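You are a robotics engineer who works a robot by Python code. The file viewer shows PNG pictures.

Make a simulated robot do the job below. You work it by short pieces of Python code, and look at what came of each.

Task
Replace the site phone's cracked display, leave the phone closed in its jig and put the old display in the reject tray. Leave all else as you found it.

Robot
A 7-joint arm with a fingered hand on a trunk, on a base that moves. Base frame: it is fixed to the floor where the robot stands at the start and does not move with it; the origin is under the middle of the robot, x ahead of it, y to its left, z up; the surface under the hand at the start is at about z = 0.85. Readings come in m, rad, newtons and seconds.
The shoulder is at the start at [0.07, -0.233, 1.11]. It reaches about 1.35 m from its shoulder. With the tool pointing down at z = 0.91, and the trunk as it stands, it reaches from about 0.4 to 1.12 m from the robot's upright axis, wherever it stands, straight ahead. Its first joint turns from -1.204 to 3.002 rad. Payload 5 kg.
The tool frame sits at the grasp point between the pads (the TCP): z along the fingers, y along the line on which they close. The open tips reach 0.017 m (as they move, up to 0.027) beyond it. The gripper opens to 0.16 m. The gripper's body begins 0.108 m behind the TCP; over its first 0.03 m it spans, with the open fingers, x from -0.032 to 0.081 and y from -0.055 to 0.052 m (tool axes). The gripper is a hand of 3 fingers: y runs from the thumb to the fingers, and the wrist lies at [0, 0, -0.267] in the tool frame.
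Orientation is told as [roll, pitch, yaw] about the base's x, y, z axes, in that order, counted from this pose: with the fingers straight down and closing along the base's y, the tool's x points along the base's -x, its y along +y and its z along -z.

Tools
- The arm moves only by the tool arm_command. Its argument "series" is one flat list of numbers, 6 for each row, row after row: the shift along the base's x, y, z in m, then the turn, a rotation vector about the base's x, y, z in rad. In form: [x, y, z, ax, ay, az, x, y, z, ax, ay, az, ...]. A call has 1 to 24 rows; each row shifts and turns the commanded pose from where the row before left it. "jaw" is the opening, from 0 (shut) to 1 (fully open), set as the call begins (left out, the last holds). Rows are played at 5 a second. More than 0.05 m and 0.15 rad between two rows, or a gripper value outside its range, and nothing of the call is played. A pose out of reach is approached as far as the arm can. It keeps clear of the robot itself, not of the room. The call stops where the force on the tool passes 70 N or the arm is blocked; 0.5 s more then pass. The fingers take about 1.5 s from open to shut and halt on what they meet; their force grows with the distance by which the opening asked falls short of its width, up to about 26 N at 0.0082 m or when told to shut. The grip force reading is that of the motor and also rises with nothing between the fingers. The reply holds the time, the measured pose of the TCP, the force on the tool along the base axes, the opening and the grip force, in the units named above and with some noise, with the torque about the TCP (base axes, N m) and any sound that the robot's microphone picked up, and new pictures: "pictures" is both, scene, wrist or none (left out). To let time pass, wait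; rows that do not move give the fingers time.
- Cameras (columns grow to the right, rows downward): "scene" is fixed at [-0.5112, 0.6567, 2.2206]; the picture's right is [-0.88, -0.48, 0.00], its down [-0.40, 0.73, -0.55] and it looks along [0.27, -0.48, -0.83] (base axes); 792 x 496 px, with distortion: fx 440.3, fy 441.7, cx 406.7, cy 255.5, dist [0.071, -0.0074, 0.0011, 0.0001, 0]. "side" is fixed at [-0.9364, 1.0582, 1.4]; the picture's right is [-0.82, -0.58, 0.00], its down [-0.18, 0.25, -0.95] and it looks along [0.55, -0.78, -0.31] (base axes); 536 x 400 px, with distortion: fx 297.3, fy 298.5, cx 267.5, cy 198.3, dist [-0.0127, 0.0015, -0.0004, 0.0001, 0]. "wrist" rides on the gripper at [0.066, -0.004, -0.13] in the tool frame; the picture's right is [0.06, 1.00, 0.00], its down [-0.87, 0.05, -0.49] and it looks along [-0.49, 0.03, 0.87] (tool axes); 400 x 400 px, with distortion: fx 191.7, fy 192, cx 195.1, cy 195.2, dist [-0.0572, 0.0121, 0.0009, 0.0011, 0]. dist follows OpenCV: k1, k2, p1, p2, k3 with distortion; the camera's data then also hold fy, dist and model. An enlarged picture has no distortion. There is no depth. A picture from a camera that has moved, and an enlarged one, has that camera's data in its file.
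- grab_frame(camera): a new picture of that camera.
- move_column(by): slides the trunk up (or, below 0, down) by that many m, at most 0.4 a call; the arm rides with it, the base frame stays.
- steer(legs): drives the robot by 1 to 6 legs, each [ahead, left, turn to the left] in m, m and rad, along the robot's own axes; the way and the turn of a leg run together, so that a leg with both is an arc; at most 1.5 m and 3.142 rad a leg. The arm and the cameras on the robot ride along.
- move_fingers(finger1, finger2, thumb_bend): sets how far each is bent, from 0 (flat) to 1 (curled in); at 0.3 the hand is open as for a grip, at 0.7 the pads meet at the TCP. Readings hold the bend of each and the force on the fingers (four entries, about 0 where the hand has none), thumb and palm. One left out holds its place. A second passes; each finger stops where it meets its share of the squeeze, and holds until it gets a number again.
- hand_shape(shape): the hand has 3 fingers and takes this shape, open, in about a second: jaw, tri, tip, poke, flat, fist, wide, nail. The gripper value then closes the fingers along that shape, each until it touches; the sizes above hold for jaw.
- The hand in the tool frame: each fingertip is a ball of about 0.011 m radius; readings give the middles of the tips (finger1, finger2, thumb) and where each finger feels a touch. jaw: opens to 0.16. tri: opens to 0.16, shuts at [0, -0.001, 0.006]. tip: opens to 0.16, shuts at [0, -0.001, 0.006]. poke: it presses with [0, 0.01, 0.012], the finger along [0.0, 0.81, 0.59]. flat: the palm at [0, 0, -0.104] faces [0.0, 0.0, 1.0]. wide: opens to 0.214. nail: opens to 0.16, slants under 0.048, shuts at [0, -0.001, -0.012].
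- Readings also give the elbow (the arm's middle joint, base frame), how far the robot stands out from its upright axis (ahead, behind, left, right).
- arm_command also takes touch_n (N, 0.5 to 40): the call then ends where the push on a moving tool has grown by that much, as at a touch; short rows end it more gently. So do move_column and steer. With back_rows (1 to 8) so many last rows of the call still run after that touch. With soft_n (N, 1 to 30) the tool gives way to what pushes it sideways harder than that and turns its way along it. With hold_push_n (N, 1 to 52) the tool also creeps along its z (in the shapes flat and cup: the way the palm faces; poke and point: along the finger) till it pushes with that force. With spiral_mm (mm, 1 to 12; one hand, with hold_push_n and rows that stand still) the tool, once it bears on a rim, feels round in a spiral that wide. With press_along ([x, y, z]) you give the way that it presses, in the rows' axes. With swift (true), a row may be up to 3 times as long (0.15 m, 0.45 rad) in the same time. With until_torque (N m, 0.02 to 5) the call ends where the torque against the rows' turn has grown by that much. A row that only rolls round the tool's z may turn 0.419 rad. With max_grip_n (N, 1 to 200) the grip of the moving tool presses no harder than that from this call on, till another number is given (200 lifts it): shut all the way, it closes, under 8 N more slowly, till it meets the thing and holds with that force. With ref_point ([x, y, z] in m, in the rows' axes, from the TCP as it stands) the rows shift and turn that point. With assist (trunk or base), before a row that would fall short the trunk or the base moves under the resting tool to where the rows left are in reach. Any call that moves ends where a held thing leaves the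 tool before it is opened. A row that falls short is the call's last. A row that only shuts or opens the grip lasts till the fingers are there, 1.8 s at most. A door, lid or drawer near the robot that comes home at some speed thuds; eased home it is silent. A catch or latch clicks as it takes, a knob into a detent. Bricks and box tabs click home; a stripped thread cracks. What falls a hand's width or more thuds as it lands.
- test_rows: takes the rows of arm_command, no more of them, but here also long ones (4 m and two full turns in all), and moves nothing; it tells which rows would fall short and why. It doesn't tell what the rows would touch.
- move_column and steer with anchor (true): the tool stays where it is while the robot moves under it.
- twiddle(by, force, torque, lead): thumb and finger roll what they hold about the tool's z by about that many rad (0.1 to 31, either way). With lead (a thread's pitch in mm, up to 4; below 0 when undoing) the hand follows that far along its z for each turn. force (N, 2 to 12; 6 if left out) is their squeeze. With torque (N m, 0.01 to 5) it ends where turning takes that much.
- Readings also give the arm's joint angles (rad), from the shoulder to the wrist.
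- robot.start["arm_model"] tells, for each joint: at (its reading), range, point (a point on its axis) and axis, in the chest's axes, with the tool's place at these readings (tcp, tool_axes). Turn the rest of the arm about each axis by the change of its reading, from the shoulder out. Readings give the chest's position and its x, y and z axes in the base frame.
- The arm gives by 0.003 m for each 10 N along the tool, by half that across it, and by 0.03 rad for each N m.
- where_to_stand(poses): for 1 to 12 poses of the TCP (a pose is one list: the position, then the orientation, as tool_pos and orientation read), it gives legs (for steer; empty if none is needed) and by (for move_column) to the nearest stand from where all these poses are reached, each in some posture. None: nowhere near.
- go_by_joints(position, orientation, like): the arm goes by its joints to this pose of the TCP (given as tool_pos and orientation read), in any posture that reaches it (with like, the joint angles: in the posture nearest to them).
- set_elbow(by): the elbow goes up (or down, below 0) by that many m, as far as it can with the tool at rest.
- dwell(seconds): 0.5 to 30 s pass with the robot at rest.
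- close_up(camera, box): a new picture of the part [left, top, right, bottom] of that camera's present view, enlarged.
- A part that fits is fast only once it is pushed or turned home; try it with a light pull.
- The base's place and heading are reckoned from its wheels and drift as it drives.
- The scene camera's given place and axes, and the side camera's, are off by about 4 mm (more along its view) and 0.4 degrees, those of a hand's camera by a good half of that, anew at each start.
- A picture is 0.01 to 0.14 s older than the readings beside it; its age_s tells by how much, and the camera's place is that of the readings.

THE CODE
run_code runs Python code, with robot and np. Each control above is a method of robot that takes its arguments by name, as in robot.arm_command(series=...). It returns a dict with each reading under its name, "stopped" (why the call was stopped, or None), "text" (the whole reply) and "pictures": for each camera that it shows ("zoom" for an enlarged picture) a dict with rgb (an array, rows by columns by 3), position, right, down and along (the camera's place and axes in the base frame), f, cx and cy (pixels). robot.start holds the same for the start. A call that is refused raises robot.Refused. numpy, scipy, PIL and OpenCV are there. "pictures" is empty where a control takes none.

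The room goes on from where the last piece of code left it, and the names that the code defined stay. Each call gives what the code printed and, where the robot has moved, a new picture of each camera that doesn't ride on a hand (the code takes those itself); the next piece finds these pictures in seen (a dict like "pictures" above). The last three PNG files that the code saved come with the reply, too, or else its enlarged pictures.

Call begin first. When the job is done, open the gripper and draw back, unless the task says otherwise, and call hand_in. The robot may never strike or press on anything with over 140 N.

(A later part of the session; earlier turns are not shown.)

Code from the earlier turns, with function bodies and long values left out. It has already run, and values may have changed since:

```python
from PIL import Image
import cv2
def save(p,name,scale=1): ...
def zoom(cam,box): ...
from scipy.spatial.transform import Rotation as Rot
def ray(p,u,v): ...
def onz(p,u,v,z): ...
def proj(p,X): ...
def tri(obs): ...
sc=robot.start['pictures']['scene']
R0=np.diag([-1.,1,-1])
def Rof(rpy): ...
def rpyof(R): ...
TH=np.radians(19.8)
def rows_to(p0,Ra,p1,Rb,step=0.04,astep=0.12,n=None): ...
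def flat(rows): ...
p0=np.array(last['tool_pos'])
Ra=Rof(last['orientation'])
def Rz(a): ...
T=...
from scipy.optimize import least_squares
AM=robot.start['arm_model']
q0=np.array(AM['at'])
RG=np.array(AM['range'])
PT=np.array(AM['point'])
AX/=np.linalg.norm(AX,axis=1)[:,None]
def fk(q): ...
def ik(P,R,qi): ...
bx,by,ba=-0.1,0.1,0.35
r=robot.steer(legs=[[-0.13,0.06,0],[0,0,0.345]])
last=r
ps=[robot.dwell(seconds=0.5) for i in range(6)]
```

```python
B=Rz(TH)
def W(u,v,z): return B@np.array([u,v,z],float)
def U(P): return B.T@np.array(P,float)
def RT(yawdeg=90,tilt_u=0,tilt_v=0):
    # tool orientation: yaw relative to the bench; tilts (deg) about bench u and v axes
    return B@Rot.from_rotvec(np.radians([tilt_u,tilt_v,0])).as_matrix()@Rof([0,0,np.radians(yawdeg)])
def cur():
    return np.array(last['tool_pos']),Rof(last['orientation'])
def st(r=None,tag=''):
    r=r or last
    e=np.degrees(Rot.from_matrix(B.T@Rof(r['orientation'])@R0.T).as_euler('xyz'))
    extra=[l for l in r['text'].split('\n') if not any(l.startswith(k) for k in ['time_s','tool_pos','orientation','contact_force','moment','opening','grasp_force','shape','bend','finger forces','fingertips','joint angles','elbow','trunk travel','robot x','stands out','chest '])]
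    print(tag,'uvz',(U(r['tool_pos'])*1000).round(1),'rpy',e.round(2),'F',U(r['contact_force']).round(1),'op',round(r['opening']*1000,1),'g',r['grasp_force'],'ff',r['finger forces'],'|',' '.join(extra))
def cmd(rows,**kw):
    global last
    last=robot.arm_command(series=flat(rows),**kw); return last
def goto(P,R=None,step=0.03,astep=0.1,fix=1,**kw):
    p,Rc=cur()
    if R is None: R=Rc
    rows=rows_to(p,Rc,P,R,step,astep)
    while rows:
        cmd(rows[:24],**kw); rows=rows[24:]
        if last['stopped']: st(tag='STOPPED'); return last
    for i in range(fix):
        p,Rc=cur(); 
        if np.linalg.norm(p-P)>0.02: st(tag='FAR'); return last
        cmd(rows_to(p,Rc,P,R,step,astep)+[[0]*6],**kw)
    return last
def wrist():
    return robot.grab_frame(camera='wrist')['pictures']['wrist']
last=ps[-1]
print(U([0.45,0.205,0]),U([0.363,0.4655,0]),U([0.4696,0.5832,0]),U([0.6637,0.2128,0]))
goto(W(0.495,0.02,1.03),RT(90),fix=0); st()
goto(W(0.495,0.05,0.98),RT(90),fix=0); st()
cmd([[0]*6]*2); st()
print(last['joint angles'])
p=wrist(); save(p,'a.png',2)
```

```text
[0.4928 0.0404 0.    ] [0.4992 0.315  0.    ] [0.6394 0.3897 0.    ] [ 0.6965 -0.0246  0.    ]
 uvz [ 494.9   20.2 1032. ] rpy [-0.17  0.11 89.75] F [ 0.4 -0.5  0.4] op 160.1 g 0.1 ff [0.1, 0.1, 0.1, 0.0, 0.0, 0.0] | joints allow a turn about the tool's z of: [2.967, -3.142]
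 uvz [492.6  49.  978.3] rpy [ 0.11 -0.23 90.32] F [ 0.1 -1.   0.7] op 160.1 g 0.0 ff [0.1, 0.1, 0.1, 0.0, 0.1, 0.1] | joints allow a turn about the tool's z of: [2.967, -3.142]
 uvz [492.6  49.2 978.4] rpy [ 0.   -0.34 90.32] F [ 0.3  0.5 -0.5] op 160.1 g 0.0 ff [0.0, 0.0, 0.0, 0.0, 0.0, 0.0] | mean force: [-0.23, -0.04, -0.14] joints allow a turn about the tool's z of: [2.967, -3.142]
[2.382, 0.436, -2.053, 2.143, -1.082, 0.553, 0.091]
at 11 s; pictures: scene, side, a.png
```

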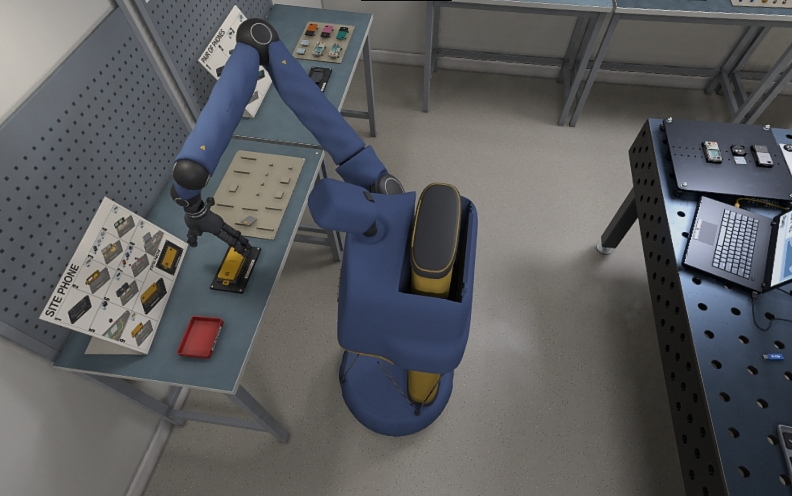

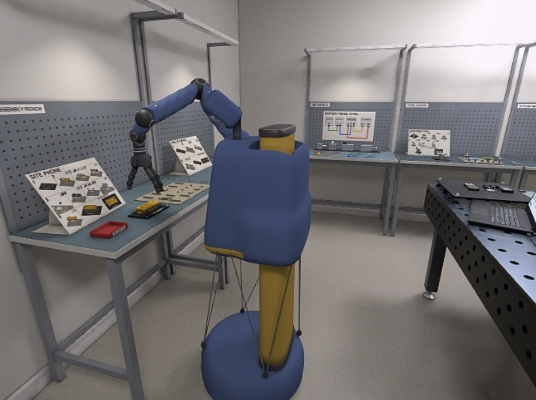

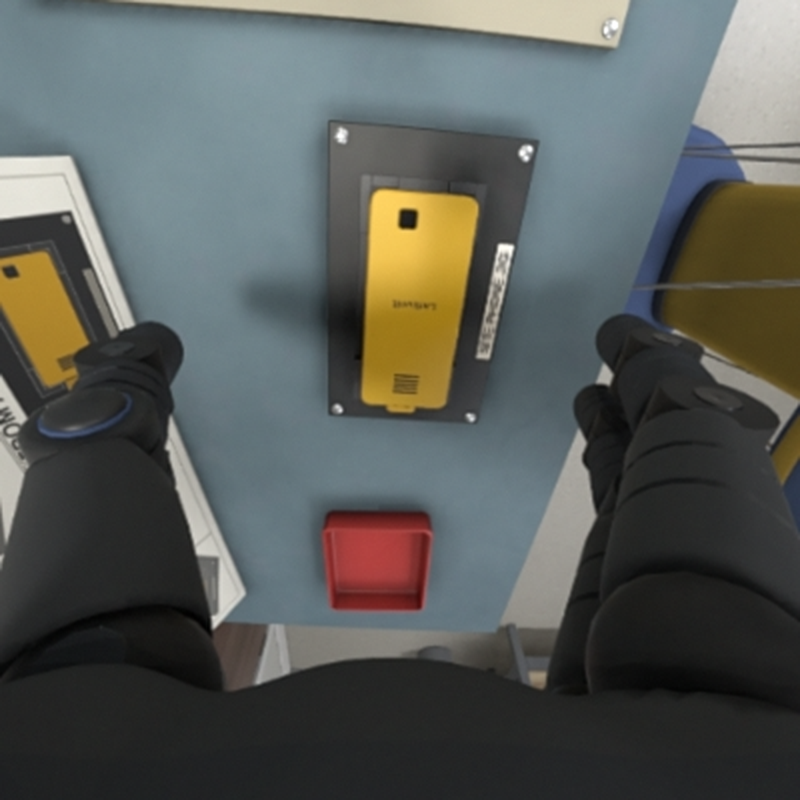

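```python
import pickle
LIB={}
def wz(center,half,name=None,cam='wrist'):
    # zoomed picture about a world point; half = half box size in px of the plain picture
    r0=robot.grab_frame(camera=cam); p=r0['pictures'][cam]
    c=proj(p,center)[0]; H,Wd=p['rgb'].shape[:2]
    hy=half*H/Wd
    x0=float(np.clip(c[0]-half,0,Wd-2*half)); y0=float(np.clip(c[1]-hy,0,H-2*hy))
    r=robot.close_up(camera=cam,box=[int(x0),int(y0),int(x0+2*half),int(y0+2*hy)]); z=r['pictures']['zoom']
    z=dict(z); z['tp']=np.array(r.get('tool_pos',last['tool_pos'])); z['to']=np.array(r.get('orientation',last['orientation'])); z['cam']=cam
    if name: LIB[name]=z
    return z
z=wz(W(0.495,0.045,0.87),85,'c0'); print(z['rgb'].shape,z['f'],z['tp'],z['position']); save(z,'a.png',2)
r=robot.close_up(camera='wrist',box=[0,0,100,100]); print(r.keys(), r['text'])
z=wz(W(0.495,0.045,0.87),45,'s0',cam='side'); save(z,'b.png',2)
z=wz(W(0.495,0.045,0.87),60,'sc0',cam='scene'); save(z,'c.png',1.6)
```

```text
(400, 400, 3) 433.7 [0.4468 0.2131 0.9784] [0.4736 0.1529 1.1085]
dict_keys(['stopped', 'text', '3.55 times; it has an f, cx and cy of its own', 'pictures']) 3.55 times; it has an f, cx and cy of its own
at 11 s; pictures: a.png, b.png, c.png
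```

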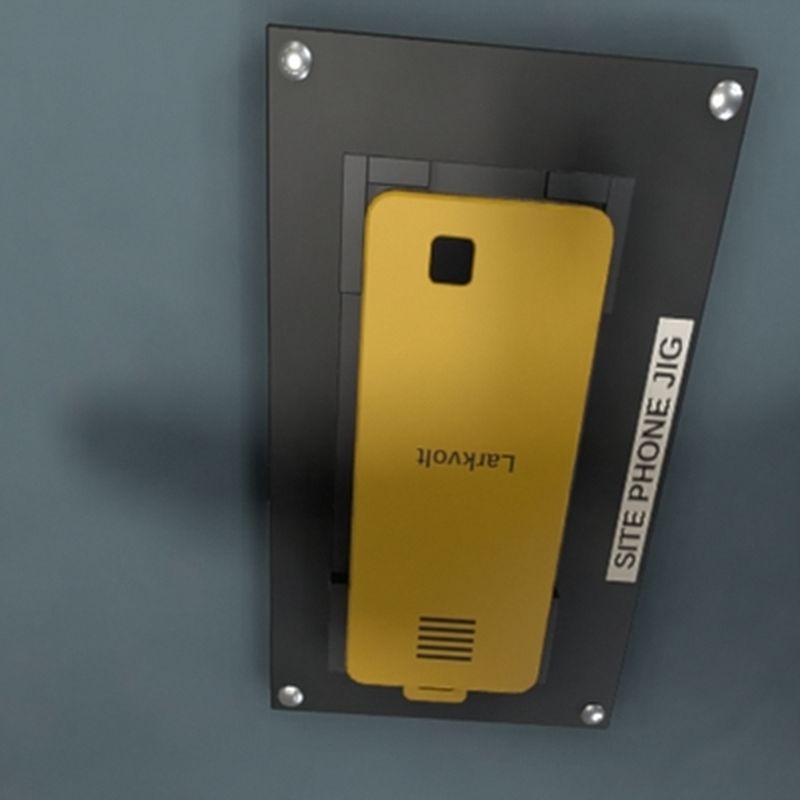

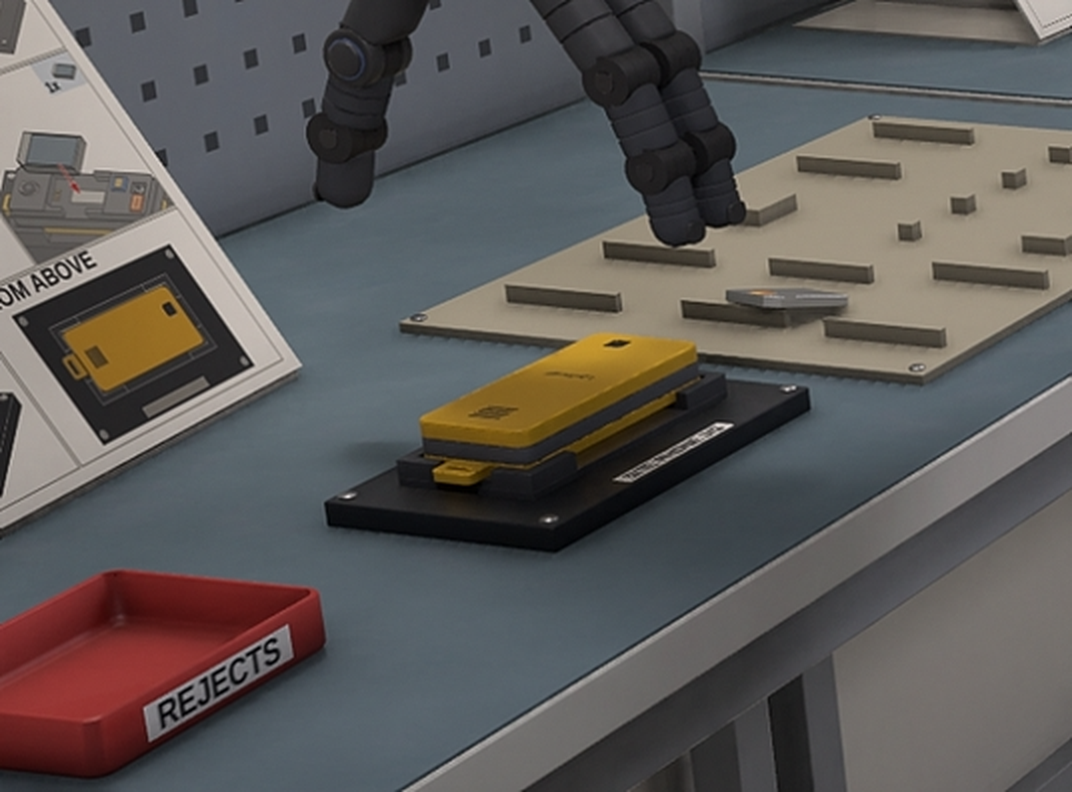

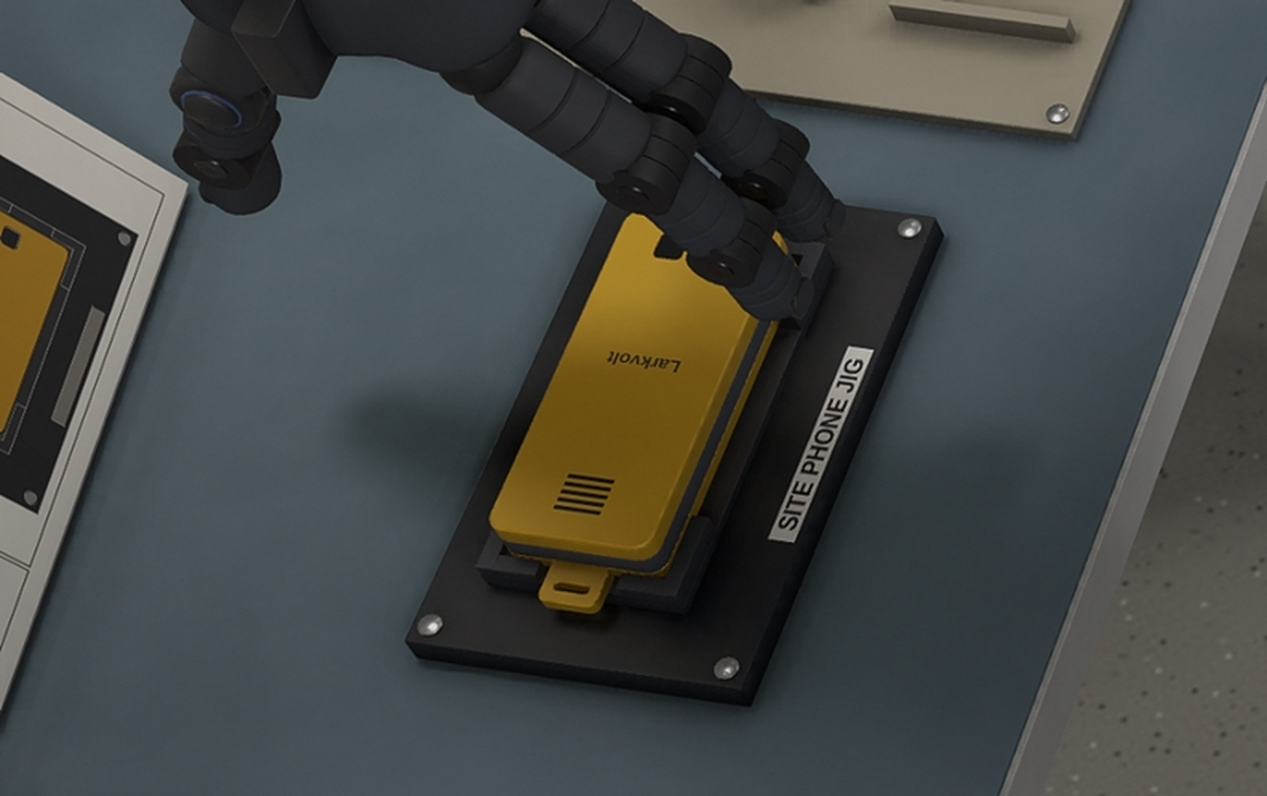

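```python
sd=robot.start['pictures']['side']
for a,b in [((39,318),(25,173)),((105,197),(95,156)),((148,353),(69,235)),((188,245),(125,204))]:
    X,e=tri([(sc,*a),(sd,*b)]); print(U(X),e)
goto(W(0.50,0.10,1.03),RT(45),fix=0)
goto(W(0.58,0.18,1.03),RT(5,0,-25),fix=0); st(); print(last['joint angles'])
p=wrist(); save(p,'a.png',2)
```

```text
[0.7826 0.4144 1.118 ] [array([ 0.9, -0.3]), array([-0.6, -0.1])]
[ 0.8355 -0.0052  1.1165] [array([ 2.3, -0.5]), array([-1.3, -0.1])]
[0.6477 0.3865 0.838 ] [array([-0.2,  0.1]), array([0.1, 0. ])]
[ 0.7025 -0.032   0.8392] [array([ 0.5, -0.2]), array([-0.4,  0. ])]
 uvz [ 580.1  180.4 1030.1] rpy [ -2.41 -24.81   5.64] F [-0.1  0.3 -0.6] op 160.1 g 0.1 ff [0.0, 0.0, 0.0, 0.1, 0.1, 0.1] | joints allow a turn about the tool's z of: [1.222, -4.887]
[2.363, 0.22, -1.915, 2.044, -1.185, 0.19, 1.71]
at 16 s; pictures: scene, side, a.png
```

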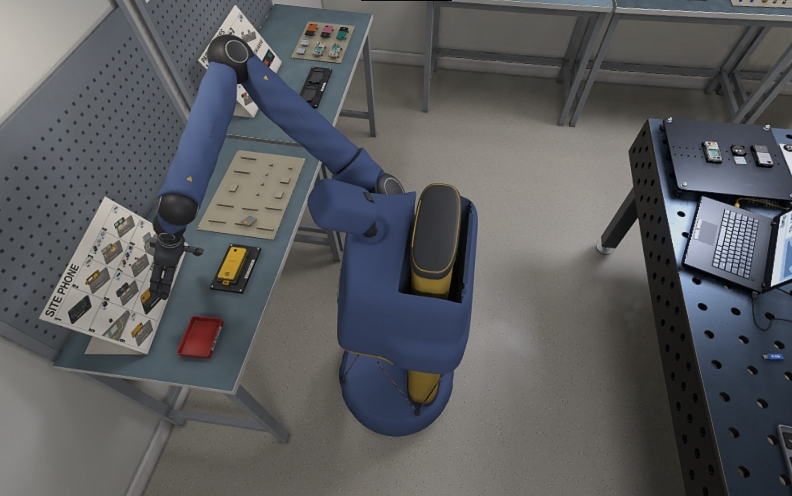

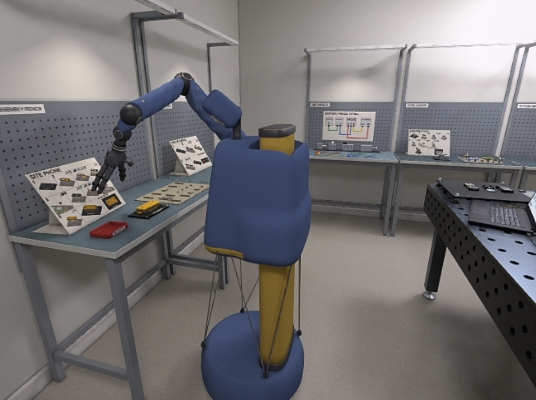

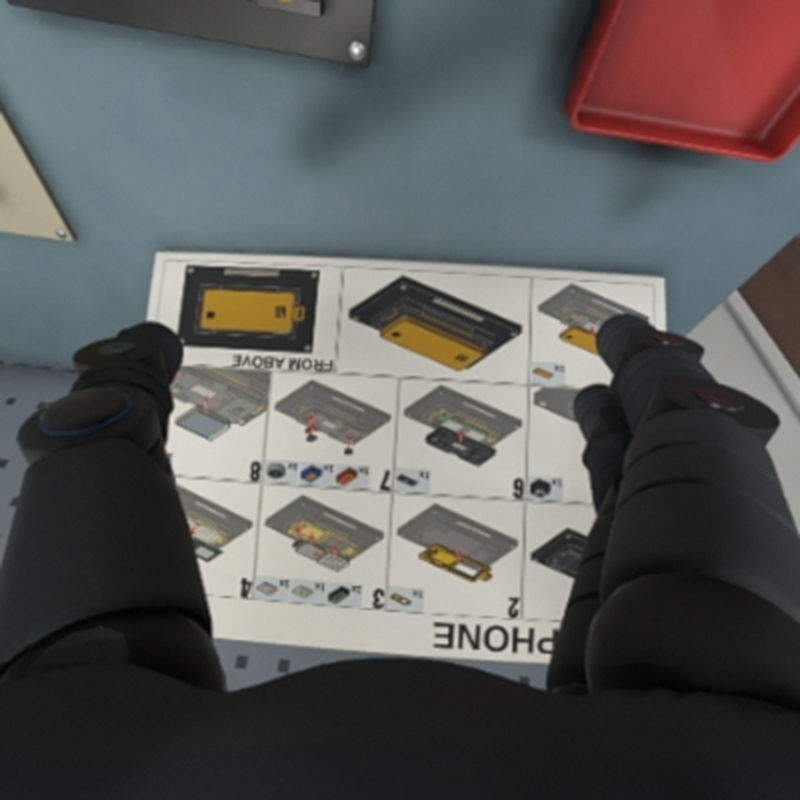

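```python
def panel(box):
    z=zoom('wrist',box); return Image.fromarray(z['rgb']).rotate(180).resize((700,700),Image.LANCZOS)
def hcat(ims,name):
    w=sum(i.width for i in ims);h=max(i.height for i in ims); o=Image.new('RGB',(w,h)); x=0
    for i in ims: o.paste(i,(x,0)); x+=i.width
    o.save(name)
hcat([panel([196,243,264,311]),panel([128,238,196,306])],'a.png')
hcat([panel([198,183,266,251]),panel([132,180,200,248])],'b.png')
goto(W(0.59,0.10,1.03),RT(5,0,-25),fix=0); st()
p=wrist()
c=proj(p,[W(0.79,0.04,1.04),W(0.755,0.035,0.96)]); print(c)
hcat([panel([int(x-36),int(y-36),int(x+36),int(y+36)]) for x,y in c],'c.png')
```

```text
uvz [ 590.1  100.  1027.8] rpy [ -2.35 -24.98   5.52] F [-0.1  0.7  0.2] op 160.1 g 0.1 ff [0.0, 0.0, 0.1, 0.0, 0.0, 0.0] | joints allow a turn about the tool's z of: [1.396, -4.712]
[[139.2975 264.8593]
 [144.93   209.1679]]
at 17 s; pictures: scene, side, a.png, b.png, c.png
```

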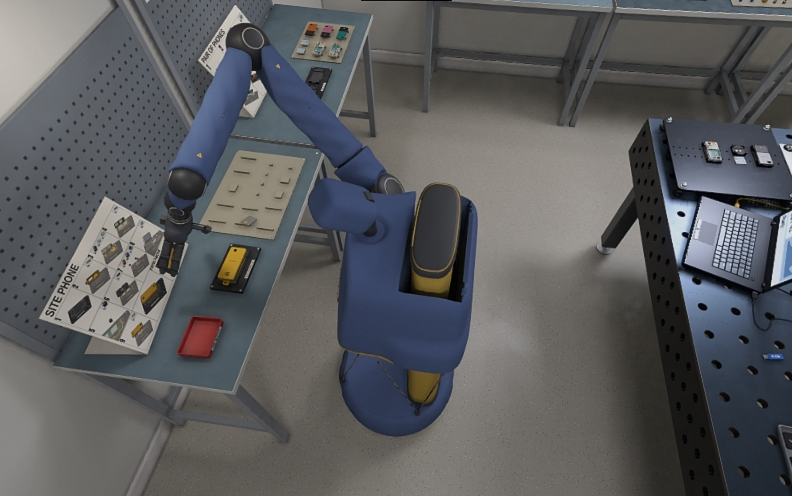

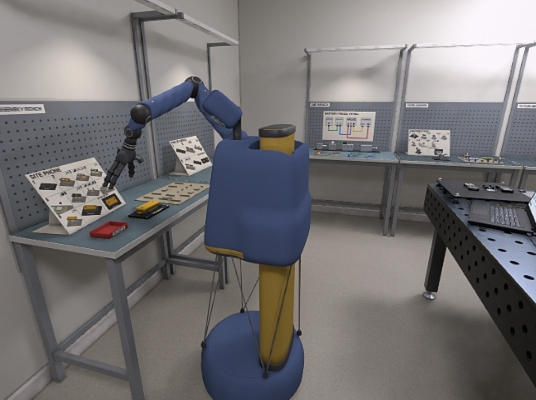

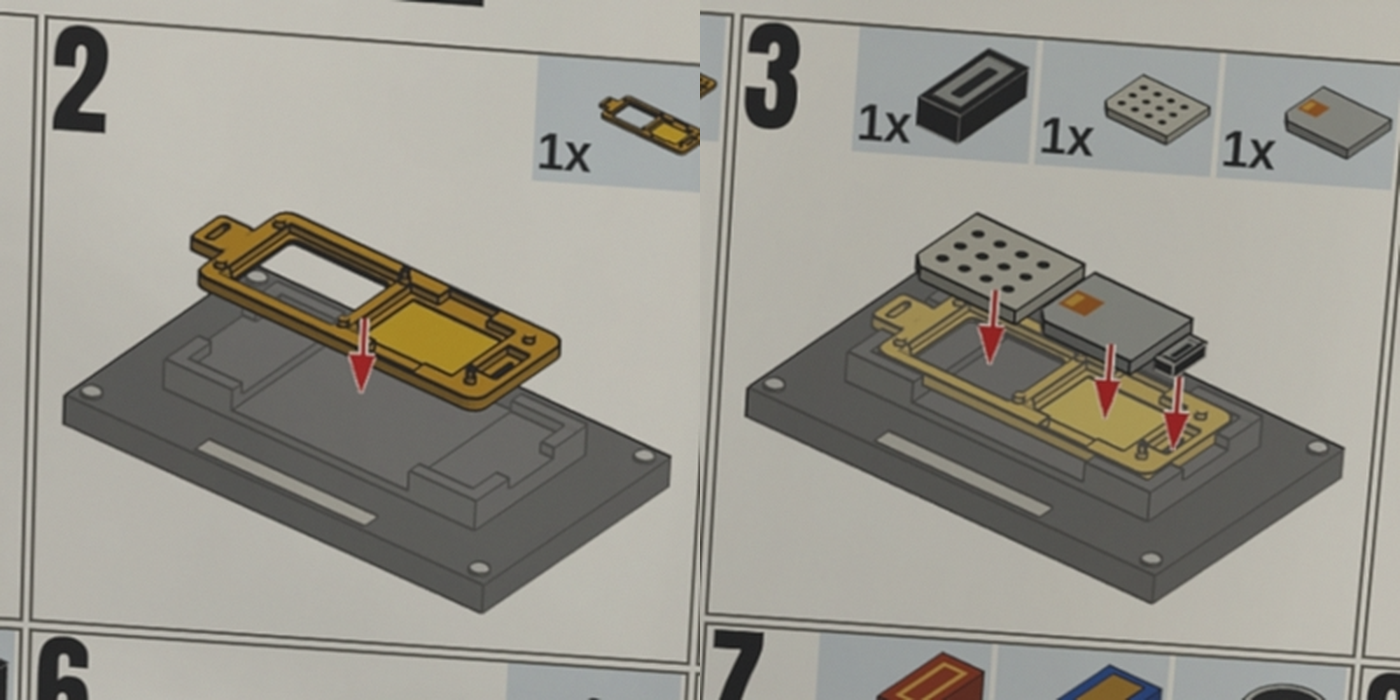

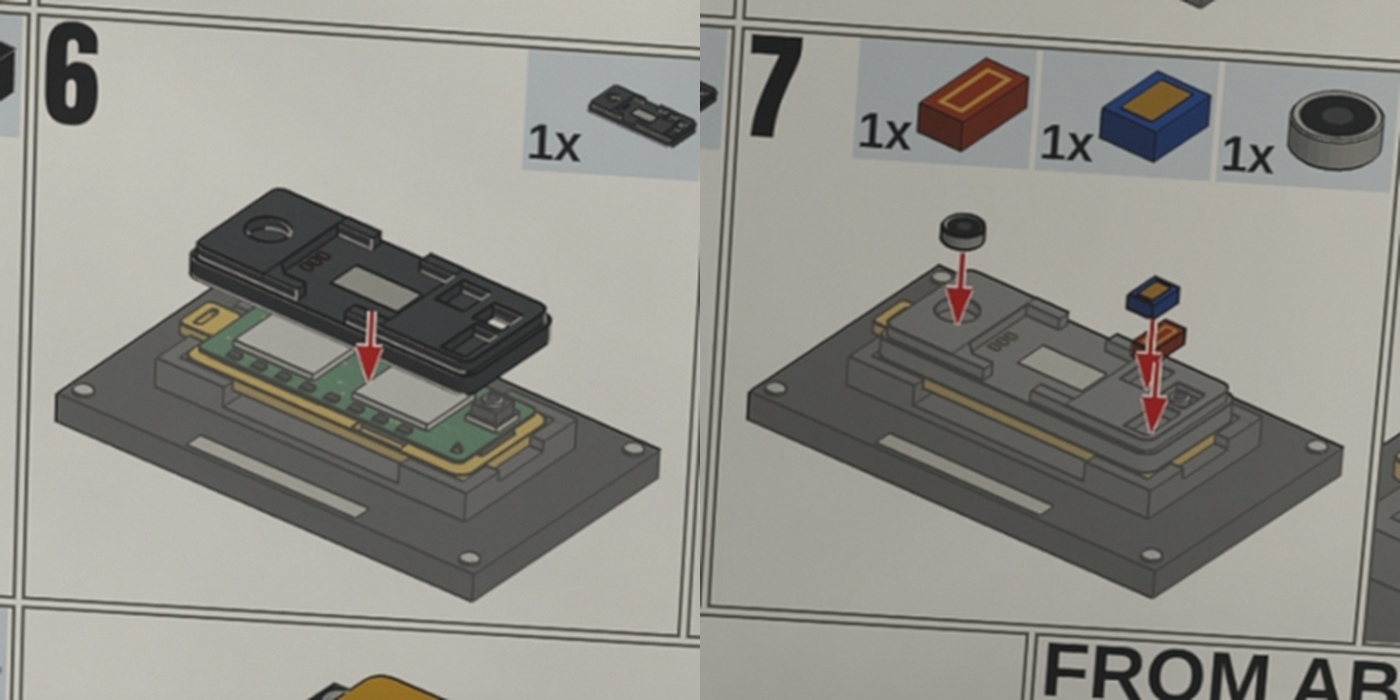

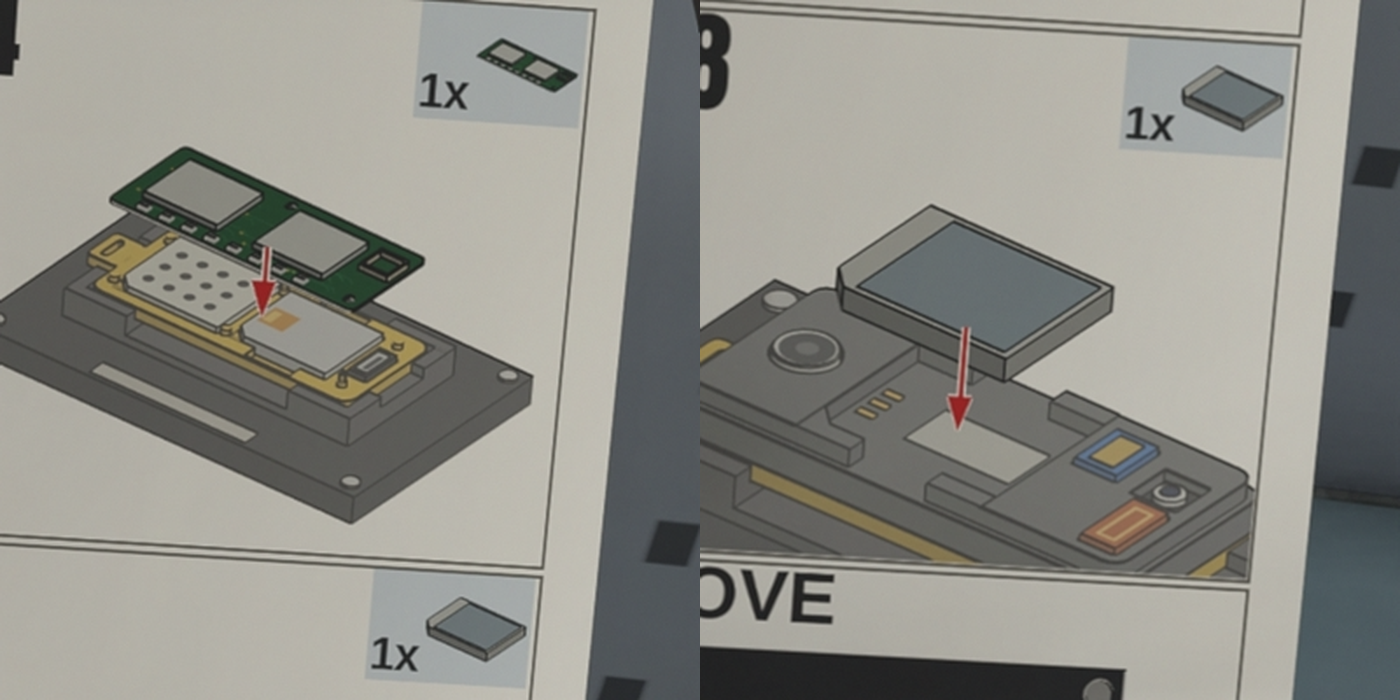

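```python
def settle(n=2): cmd([[0]*6]*n)
PH=W(0.495,0.04,0.872)
views=[(0.52,0.04,0.97,0),(0.50,0.04,0.93,0),(0.56,0.04,0.94,0),(0.50,0.04,0.94,45),(0.495,0.04,0.93,90),(0.495,0.10,0.93,90),(0.495,-0.02,0.94,90),(0.495,0.04,0.94,135),(0.495,0.04,0.94,180),(0.44,0.04,0.94,180),(0.495,0.04,0.95,225)]
ims=[]
for i,(u,v,zz,yw) in enumerate(views):
    goto(W(u,v,zz),RT(yw),fix=0); settle(3); st(tag=i)
    z=wz(PH,95,'k%d'%i); ims.append(z['rgb'])
ims.append(ims[0]*0)
Image.fromarray(np.vstack([np.hstack(ims[i*4:i*4+4]) for i in range(3)])).save('a.png')
```

```text
0 uvz [520.7  37.2 971.2] rpy [ 0.   -0.17 -0.26] F [ 0.2 -0.3  0.1] op 160.1 g 0.1 ff [0.0, 0.1, 0.0, 0.1, 0.0, 0.0] | mean force: [-0.22, 0.27, 0.11] joints allow a turn about the tool's z of: [1.396, -4.712]
1 uvz [501.3  41.8 929.3] rpy [ 0.06 -0.11  0.31] F [-0.7  0.6 -0.1] op 160.1 g 0.1 ff [0.0, 0.0, 0.0, 0.0, 0.0, 0.0] | mean force: [-0.2, 0.09, -0.03] joints allow a turn about the tool's z of: [1.396, -4.712]
2 uvz [559.5  39.8 939.7] rpy [ 0.06  0.46 -0.09] F [-0.4  0.5  0. ] op 160.1 g 0.0 ff [0.0, 0.0, 0.0, 0.1, 0.0, 0.1] | mean force: [-0.19, 0.17, 0.0] joints allow a turn about the tool's z of: [1.396, -4.538]
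3 uvz [499.9  41.1 941. ] rpy [ 0.11 -0.4  45.  ] F [-0.4  0.4  0.9] op 160.1 g 0.0 ff [0.0, 0.0, 0.1, 0.1, 0.0, 0.0] | mean force: [-0.23, 0.04, 0.28] joints allow a turn about the tool's z of: [2.094, -3.84]
4 uvz [495.3  40.2 929.6] rpy [-0.11 -0.11 89.69] F [-0.5 -0.5  0.9] op 160.1 g 0.0 ff [0.1, 0.1, 0.0, 0.0, 0.1, 0.0] | mean force: [0.2, -0.11, 0.07] joints allow a turn about the tool's z of: [2.967, -3.142]
5 uvz [494.6 100.9 929.9] rpy [-0.17  0.06 90.32] F [0.4 0.1 0.1] op 160.1 g 0.1 ff [0.1, 0.1, 0.0, 0.1, 0.0, 0.0] | mean force: [-0.1, -0.21, 0.12] joints allow a turn about the tool's z of: [2.793, -3.316]
6 uvz [493.3 -21.5 938.9] rpy [-0.06  0.11 89.69] F [-0.7 -0.3 -0.1] op 160.1 g 0.0 ff [0.0, 0.1, 0.1, 0.0, 0.0, 0.0] | mean force: [-0.09, -0.02, 0.18] joints allow a turn about the tool's z of: [2.967, -2.967]
7 uvz [498.1  39.  941. ] rpy [  0.11   0.06 135.07] F [-0.4  0.6 -0.1] op 160.1 g 0.0 ff [0.0, 0.0, 0.0, 0.0, 0.1, 0.0] | mean force: [0.16, -0.09, 0.23] joints allow a turn about the tool's z of: [3.665, -2.269]
8 uvz [493.9  41.8 940. ] rpy [  -0.11   -0.23 -179.6 ] F [ 0.7  0.2 -0.1] op 160.1 g 0.0 ff [0.1, 0.0, 0.0, 0.1, 0.0, 0.1] | mean force: [0.26, -0.1, 0.24] joints allow a turn about the tool's z of: [4.538, -1.571]
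9 uvz [440.   39.6 939.6] rpy [ -0.17  -0.17 179.77] F [ 0.1 -0.3 -1.2] op 160.1 g 0.0 ff [0.0, 0.0, 0.0, 0.0, 0.0, 0.0] | mean force: [0.08, 0.03, 0.12] joints allow a turn about the tool's z of: [4.363, -1.571]
10 uvz [494.9  39.9 950.2] rpy [   0.      0.29 -135.25] F [-0.2 -0.6 -0.7] op 160.1 g 0.0 ff [0.0, 0.1, 0.0, 0.0, 0.0, 0.1] | mean force: [0.12, 0.03, -0.03] joints allow a turn about the tool's z of: [5.236, -0.698]
at 41 s; pictures: scene, side, a.png
```

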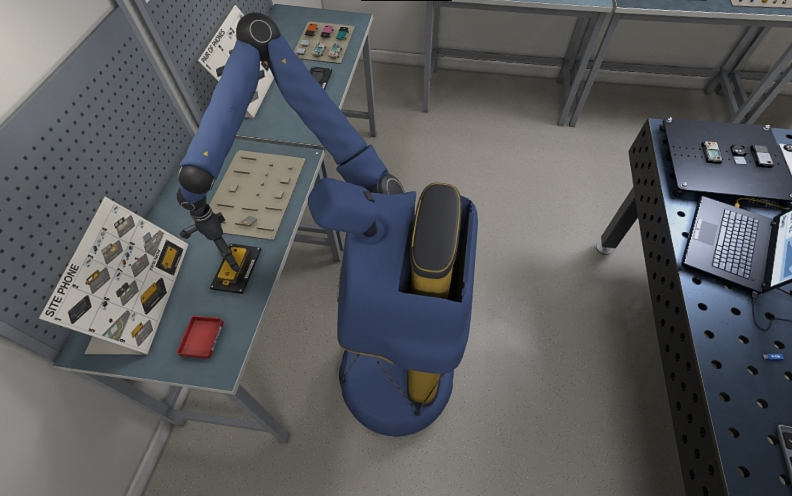

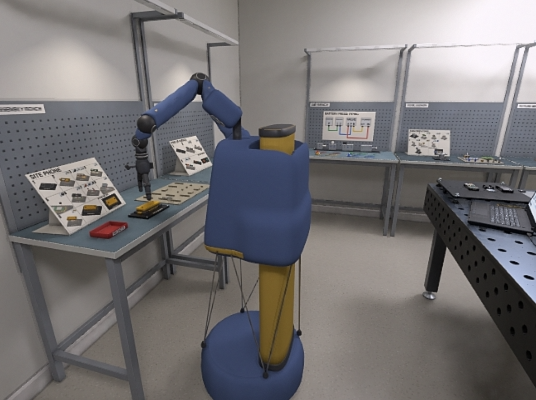

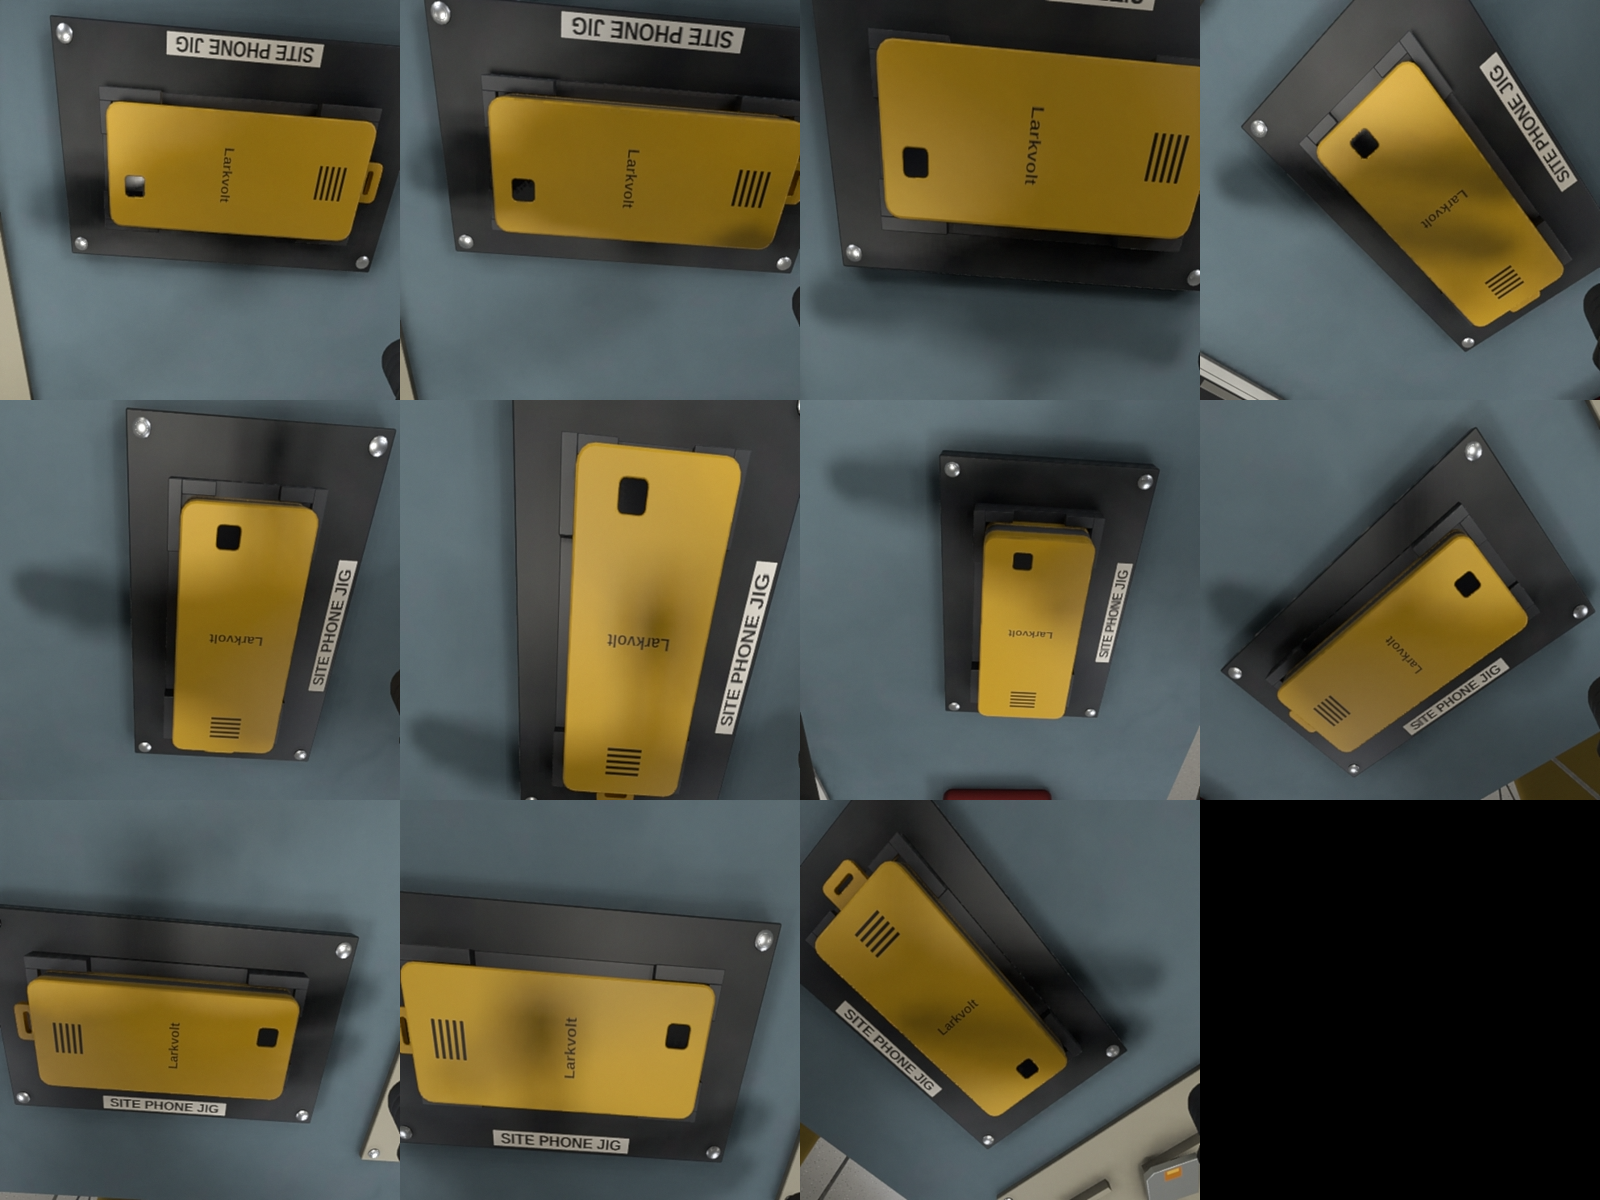

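```python
def ortho(p,u0,u1,v0,v1,z,res=0.0002,F=None):
    # picture: columns = -v (right), rows = -u (down), as seen from the robot
    F=F or W
    vs=np.arange(v1,v0,-res); us=np.arange(u1,u0,-res)
    VV,UU=np.meshgrid(vs,us)
    o=F(0,0,z); eu=F(1,0,z)-o; ev=F(0,1,z)-o
    X=o+UU.reshape(-1,1)*eu+VV.reshape(-1,1)*ev
    px=proj(p,X).astype(np.float32)
    return cv2.remap(np.ascontiguousarray(p['rgb']),px[:,0].reshape(UU.shape),px[:,1].reshape(UU.shape),cv2.INTER_CUBIC)
K=[LIB['k%d'%i] for i in range(11)]
feat={}
feat['win']=tri([(K[0],134,186),(K[4],229,137),(K[8],267,238),(K[2],115,161),(K[9],277,236)])
feat['gr']=tri([(K[0],330,184),(K[4],225,327),(K[8],67,238),(K[9],49,239)])
feat['tx']=tri([(K[0],226,175),(K[4],236,239),(K[8],174,245),(K[9],171,247)])
feat['lab']=tri([(K[0],244,48),(K[4],331,232),(K[8],164,306),(K[9],161,341)])
for k,v in feat.items(): print(k,U(v[0]),v[1])
def hp(im):
    g=np.log(im.astype(np.float32).mean(2)+15); return g-cv2.GaussianBlur(g,(0,0),12)
def match(pref,p,X,hu,hv,s=0.005,res=0.0001):
    u,v,z=U(X)
    t=hp(ortho(pref,u-hu-s,u+hu+s,v-hv-s,v+hv+s,z,res)); n=int(round(s/res)); t=t[n:-n,n:-n]
    im=hp(ortho(p,u-hu-s,u+hu+s,v-hv-s,v+hv+s,z,res))
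    m=cv2.matchTemplate(im,t,cv2.TM_CCOEFF_NORMED); _,mx,_,(j,i)=cv2.minMaxLoc(m)
    return W(u-(i-n)*res,v-(j-n)*res,z),mx
OBS=[]
for fi,(k,hu,hv) in enumerate([('win',.007,.007),('gr',.009,.008),('tx',.014,.005),('lab',.007,.02)]):
    for i,p in enumerate(K):
        X,mx=match(K[4] if k=='win' else K[0],p,feat[k][0],hu,hv); px=proj(p,X)[0]
        ok=mx>0.7 and px.min()>25 and px.max()<375
        if ok: OBS.append((i,fi,px))
        print(k,i,round(mx,2),((U(X)-U(feat[k][0]))*1000).round(1)[:2],ok,end='; ')
def corr(p,c):
    # camera pose corrected by mount error c (in camera axes)
    Rc=np.array([p['right'],p['down'],p['along']],float).T
    q=dict(p); q['position']=np.array(p['position'])+Rc@c[:3]; R2=Rc@Rot.from_rotvec(c[3:6]).as_matrix()
    q['right'],q['down'],q['along']=R2.T; return q
def res(x):
    c=x[:6];P=x[6:].reshape(-1,3); return np.concatenate([proj(corr(K[i],c),P[fi])[0]-px for i,fi,px in OBS]+[c[:3]/0.003*0.5,c[3:]/0.005*0.5])
x0=np.r_[np.zeros(6),np.concatenate([feat[k][0] for k in ['win','gr','tx','lab']])]
s=least_squares(res,x0,x_scale=0.001); print('\n',np.sqrt(np.mean(res(x0)**2)),np.sqrt(np.mean(s.fun**2)),s.x[:6]); print([U(P) for P in s.x[6:].reshape(-1,3)])
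cov=np.linalg.inv(s.jac.T@s.jac)*np.mean(s.fun**2); print(np.sqrt(np.diag(cov))*1000)
CAL=s.x[:6].copy()
for i in range(11): print(i,[s.fun[2*j:2*j+2].round(1) for j,o in enumerate(OBS) if o[0]==i])
```

```text
win [0.4842 0.0043 0.8818] [array([1.6, 0.1]), array([ 2. , -0.2]), array([ 2. , -0.7]), array([4.3, 9.3]), array([2.1, 7. ])]
gr [0.4778 0.1083 0.8821] [array([2.2, 1.8]), array([-0.1,  0.9]), array([ 1.7, -2.4]), array([2.4, 4.5])]
tx [0.4772 0.053  0.8814] [array([2.3, 2.6]), array([-0.3, -0.3]), array([ 1.1, -1.8]), array([1.2, 5.3])]
lab [0.4189 0.0593 0.8507] [array([3.2, 2.5]), array([-0.2,  0. ]), array([ 1.4, -1.8]), array([1.5, 3.7])]
win 0 0.55 [-1.5 -0.9] False; win 1 0.92 [ 0.9 -2. ] True; win 2 0.94 [-4.  -1.8] True; win 3 0.87 [ 0.7 -0.3] True; win 4 1.0 [0. 0.] True; win 5 0.88 [ 1.1 -2.7] True; win 6 0.96 [0.4 4.3] True; win 7 0.96 [-1.3  1.7] True; win 8 0.96 [-1.4  0.8] True; win 9 0.98 [1.6 1. ] True; win 10 0.88 [-1.5  0.3] True; gr 0 1.0 [0. 0.] True; gr 1 0.98 [1.9 0.9] True; gr 2 0.98 [-2.9  0.6] True; gr 3 0.99 [1.8 1.2] True; gr 4 0.98 [1.2 1.5] True; gr 5 0.98 [2.2 0.1] True; gr 6 0.87 [1.7 2.1] True; gr 7 0.99 [-0.4  3.4] True; gr 8 0.99 [-0.4  2.4] True; gr 9 0.98 [2.7 2.7] True; gr 10 0.98 [-0.6  1.8] True; tx 0 1.0 [0. 0.] True; tx 1 0.9 [ 2.  -0.2] True; tx 2 0.91 [-3.2 -0.2] True; tx 3 0.96 [1.8 1.2] True; tx 4 0.96 [0.9 1.6] True; tx 5 0.9 [ 1.9 -0.9] True; tx 6 0.51 [1.5 5. ] False; tx 7 0.96 [-0.7  3.1] True; tx 8 0.96 [-0.7  1.9] True; tx 9 0.97 [2.4 2.2] True; tx 10 0.96 [-0.8  1.2] True; lab 0 1.0 [0. 0.] True; lab 1 0.95 [ 0.9 -0.2] True; lab 2 0.22 [4.5 5. ] False; lab 3 0.98 [1.5 0.9] True; lab 4 0.95 [1. 1.] True; lab 5 0.94 [ 1.5 -1. ] True; lab 6 0.88 [1.6 5. ] True; lab 7 0.91 [-0.2  2.9] True; lab 8 0.88 [-0.4  2.1]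 True; lab 9 0.92 [2.5 2.5] True; lab 10 0.9 [-0.9  1.5] True; 
 3.5473343533774684 0.8939125652417651 [ 0.0013  0.0032 -0.0032 -0.0082 -0.0023  0.0046]
[array([0.484 , 0.006 , 0.8969]), array([0.4795, 0.1062, 0.8968]), array([0.4785, 0.0532, 0.8973]), array([0.4236, 0.0595, 0.868 ])]
[0.6082 2.5716 4.4549 3.1109 2.8691 2.4324 0.1424 0.1451 5.1012 0.2255 0.2441 5.1078 0.1509 0.1457 5.0953 0.3023 0.2196 5.1286]
0 [array([ 0.1, -1.1]), array([-0.3, -1. ]), array([-0.3, -1.1])]
1 [array([ 0.8, -1. ]), array([-0.3, -1.4]), array([ 0.4, -0.9]), array([0.4, 0.1])]
2 [array([0.1, 1.7]), array([-1. ,  1.6]), array([-0.4,  1.9])]
3 [array([ 0. , -0.2]), array([ 0.4, -0.4]), array([ 0.2, -0.2]), array([0.3, 0. ])]
4 [array([-1. ,  2.3]), array([-0.7,  1.4]), array([-0.9,  2. ]), array([-0.9,  2. ])]
5 [array([ 1.4, -0.9]), array([ 1. , -1.4]), array([ 1. , -0.9]), array([ 0.5, -1.1])]
6 [array([ 0.5, -0.3]), array([0.3, 2.7]), array([0.3, 0.2])]
7 [array([ 0.3, -1.7]), array([-0.4, -2. ]), array([-0.2, -1.5]), array([-0. , -1.4])]
8 [array([0.1, 0.3]), array([-0.3, -0.2]), array([-0.2,  0.5]), array([ 0.1, -0.3])]
9 [array([-0.1,  0.4]), array([-0.9,  0.4]), array([-0.6,  0.3]), array([ 0. , -0.2])]
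10 [array([-0.2,  0.4]), array([-0.1,  0.2]), array([-0.2,  0.6]), array([ 0.6, -0.2])]
at 41 s; pictures: none, as the robot has not moved
```

```python
for p in K:
    R=Rof(p['to']); Rc=np.array([p['right'],p['down'],p['along']]).T
    print((R.T@(p['position']-p['tp'])*1000).round(2),np.degrees(Rot.from_matrix(R.T@Rc).as_rotvec()).round(2))
FP=s.x[6:].reshape(-1,3).copy()
KC=[corr(p,CAL) for p in K]
def offs(p):
    out=[]
    for fi,(hu,hv) in enumerate([(.007,.007),(.009,.008),(.014,.005)]):
        X,mx=match(KC[3],corr(p,CAL),FP[fi],hu,hv,s=0.004); out.append((U(X)-U(FP[fi]))[:2]*1000)
    return np.array(out).round(1).tolist()
goto(W(0.48,0.055,0.95),RT(90),fix=1)
for j,d in enumerate([(0,0,0),(0,0,0),(.01,0,0),(-.01,0,0),(0,.01,0),(0,-.01,0),(0,0,.01),(0,0,-.01)]):
    d=W(*d)
    cmd([list(d)+[0,0,0],[0]*6,list(-d)+[0,0,0],[0]*6,[0]*6]); z=wz(FP[2],95,'b%d'%j)
    print(U(d),(U(last['tool_pos'])*1000).round(1),last['orientation'],(U(z['position'])*1000).round(1),offs(z))
```

```text
[  65.64   -2.78 -129.5 ] [-23.68 -22.13  84.31]
[  67.34   -3.87 -131.04] [-23.55 -22.31  84.37]
[  67.53   -3.99 -131.07] [-23.63 -22.32  84.36]
[  66.47   -3.59 -128.88] [-23.55 -22.08  84.4 ]
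[  67.16   -3.13 -129.03] [-23.49 -22.08  84.27]
[  66.36   -4.13 -130.12] [-23.58 -22.06  84.43]
[  66.31   -4.22 -129.76] [-23.65 -22.2   84.32]
[  64.08   -2.57 -128.94] [-23.63 -22.31  84.31]
[  65.61   -2.46 -129.76] [-23.43 -22.18  84.38]
[  65.81   -3.28 -128.69] [-23.53 -22.3   84.32]
[  66.03   -3.87 -129.97] [-23.49 -22.15  84.3 ]
[0. 0. 0.] [480.3  55.2 950.7] [0.005, 0.0, 1.922] [ 484.5  -10.5 1079.5] [[0.1, 0.2], [-0.0, 0.5], [0.0, 0.2]]
[0. 0. 0.] [480.3  55.2 950.7] [0.005, 0.0, 1.922] [ 484.5  -10.5 1079.5] [[0.1, 0.2], [-0.0, 0.5], [0.0, 0.2]]
[ 0.01 -0.    0.  ] [480.8  55.7 950.2] [-0.003, -0.003, 1.915] [ 482.8  -11.2 1078.6] [[0.2, -0.1], [0.0, 0.0], [0.1, -0.2]]
[-0.01  0.    0.  ] [478.9  54.9 949.9] [-0.001, -0.003, 1.915] [ 482.5  -11.4 1078.6] [[0.1, -0.2], [-0.1, -0.1], [-0.0, -0.3]]
[0.   0.01 0.  ] [479.8  55.4 949.1] [-0.001, -0.003, 1.915] [ 483.1  -11.1 1078.6] [[0.1, -0.1], [-0.1, 0.0], [0.0, -0.2]]
[-0.   -0.01  0.  ] [479.4  55.4 949.1] [-0.003, -0.003, 1.914] [ 483.3  -10.9 1079.9] [[1.0, 1.0], [0.8, 1.8], [0.9, 1.3]]
[0.   0.   0.01] [479.6  55.3 949.3] [-0.001, -0.003, 1.915] [ 483.5  -10.9 1080.2] [[1.0, 1.0], [0.8, 1.8], [0.8, 1.2]]
[ 0.    0.   -0.01] [479.2  55.8 949.3] [-0.003, -0.003, 1.914] [ 483.1  -10.6 1080.1] [[1.1, 0.9], [0.9, 1.7], [0.9, 1.2]]
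at 55 s; pictures: scene, side, 185_zoom.png, 188_zoom.png, 191_zoom.png
```

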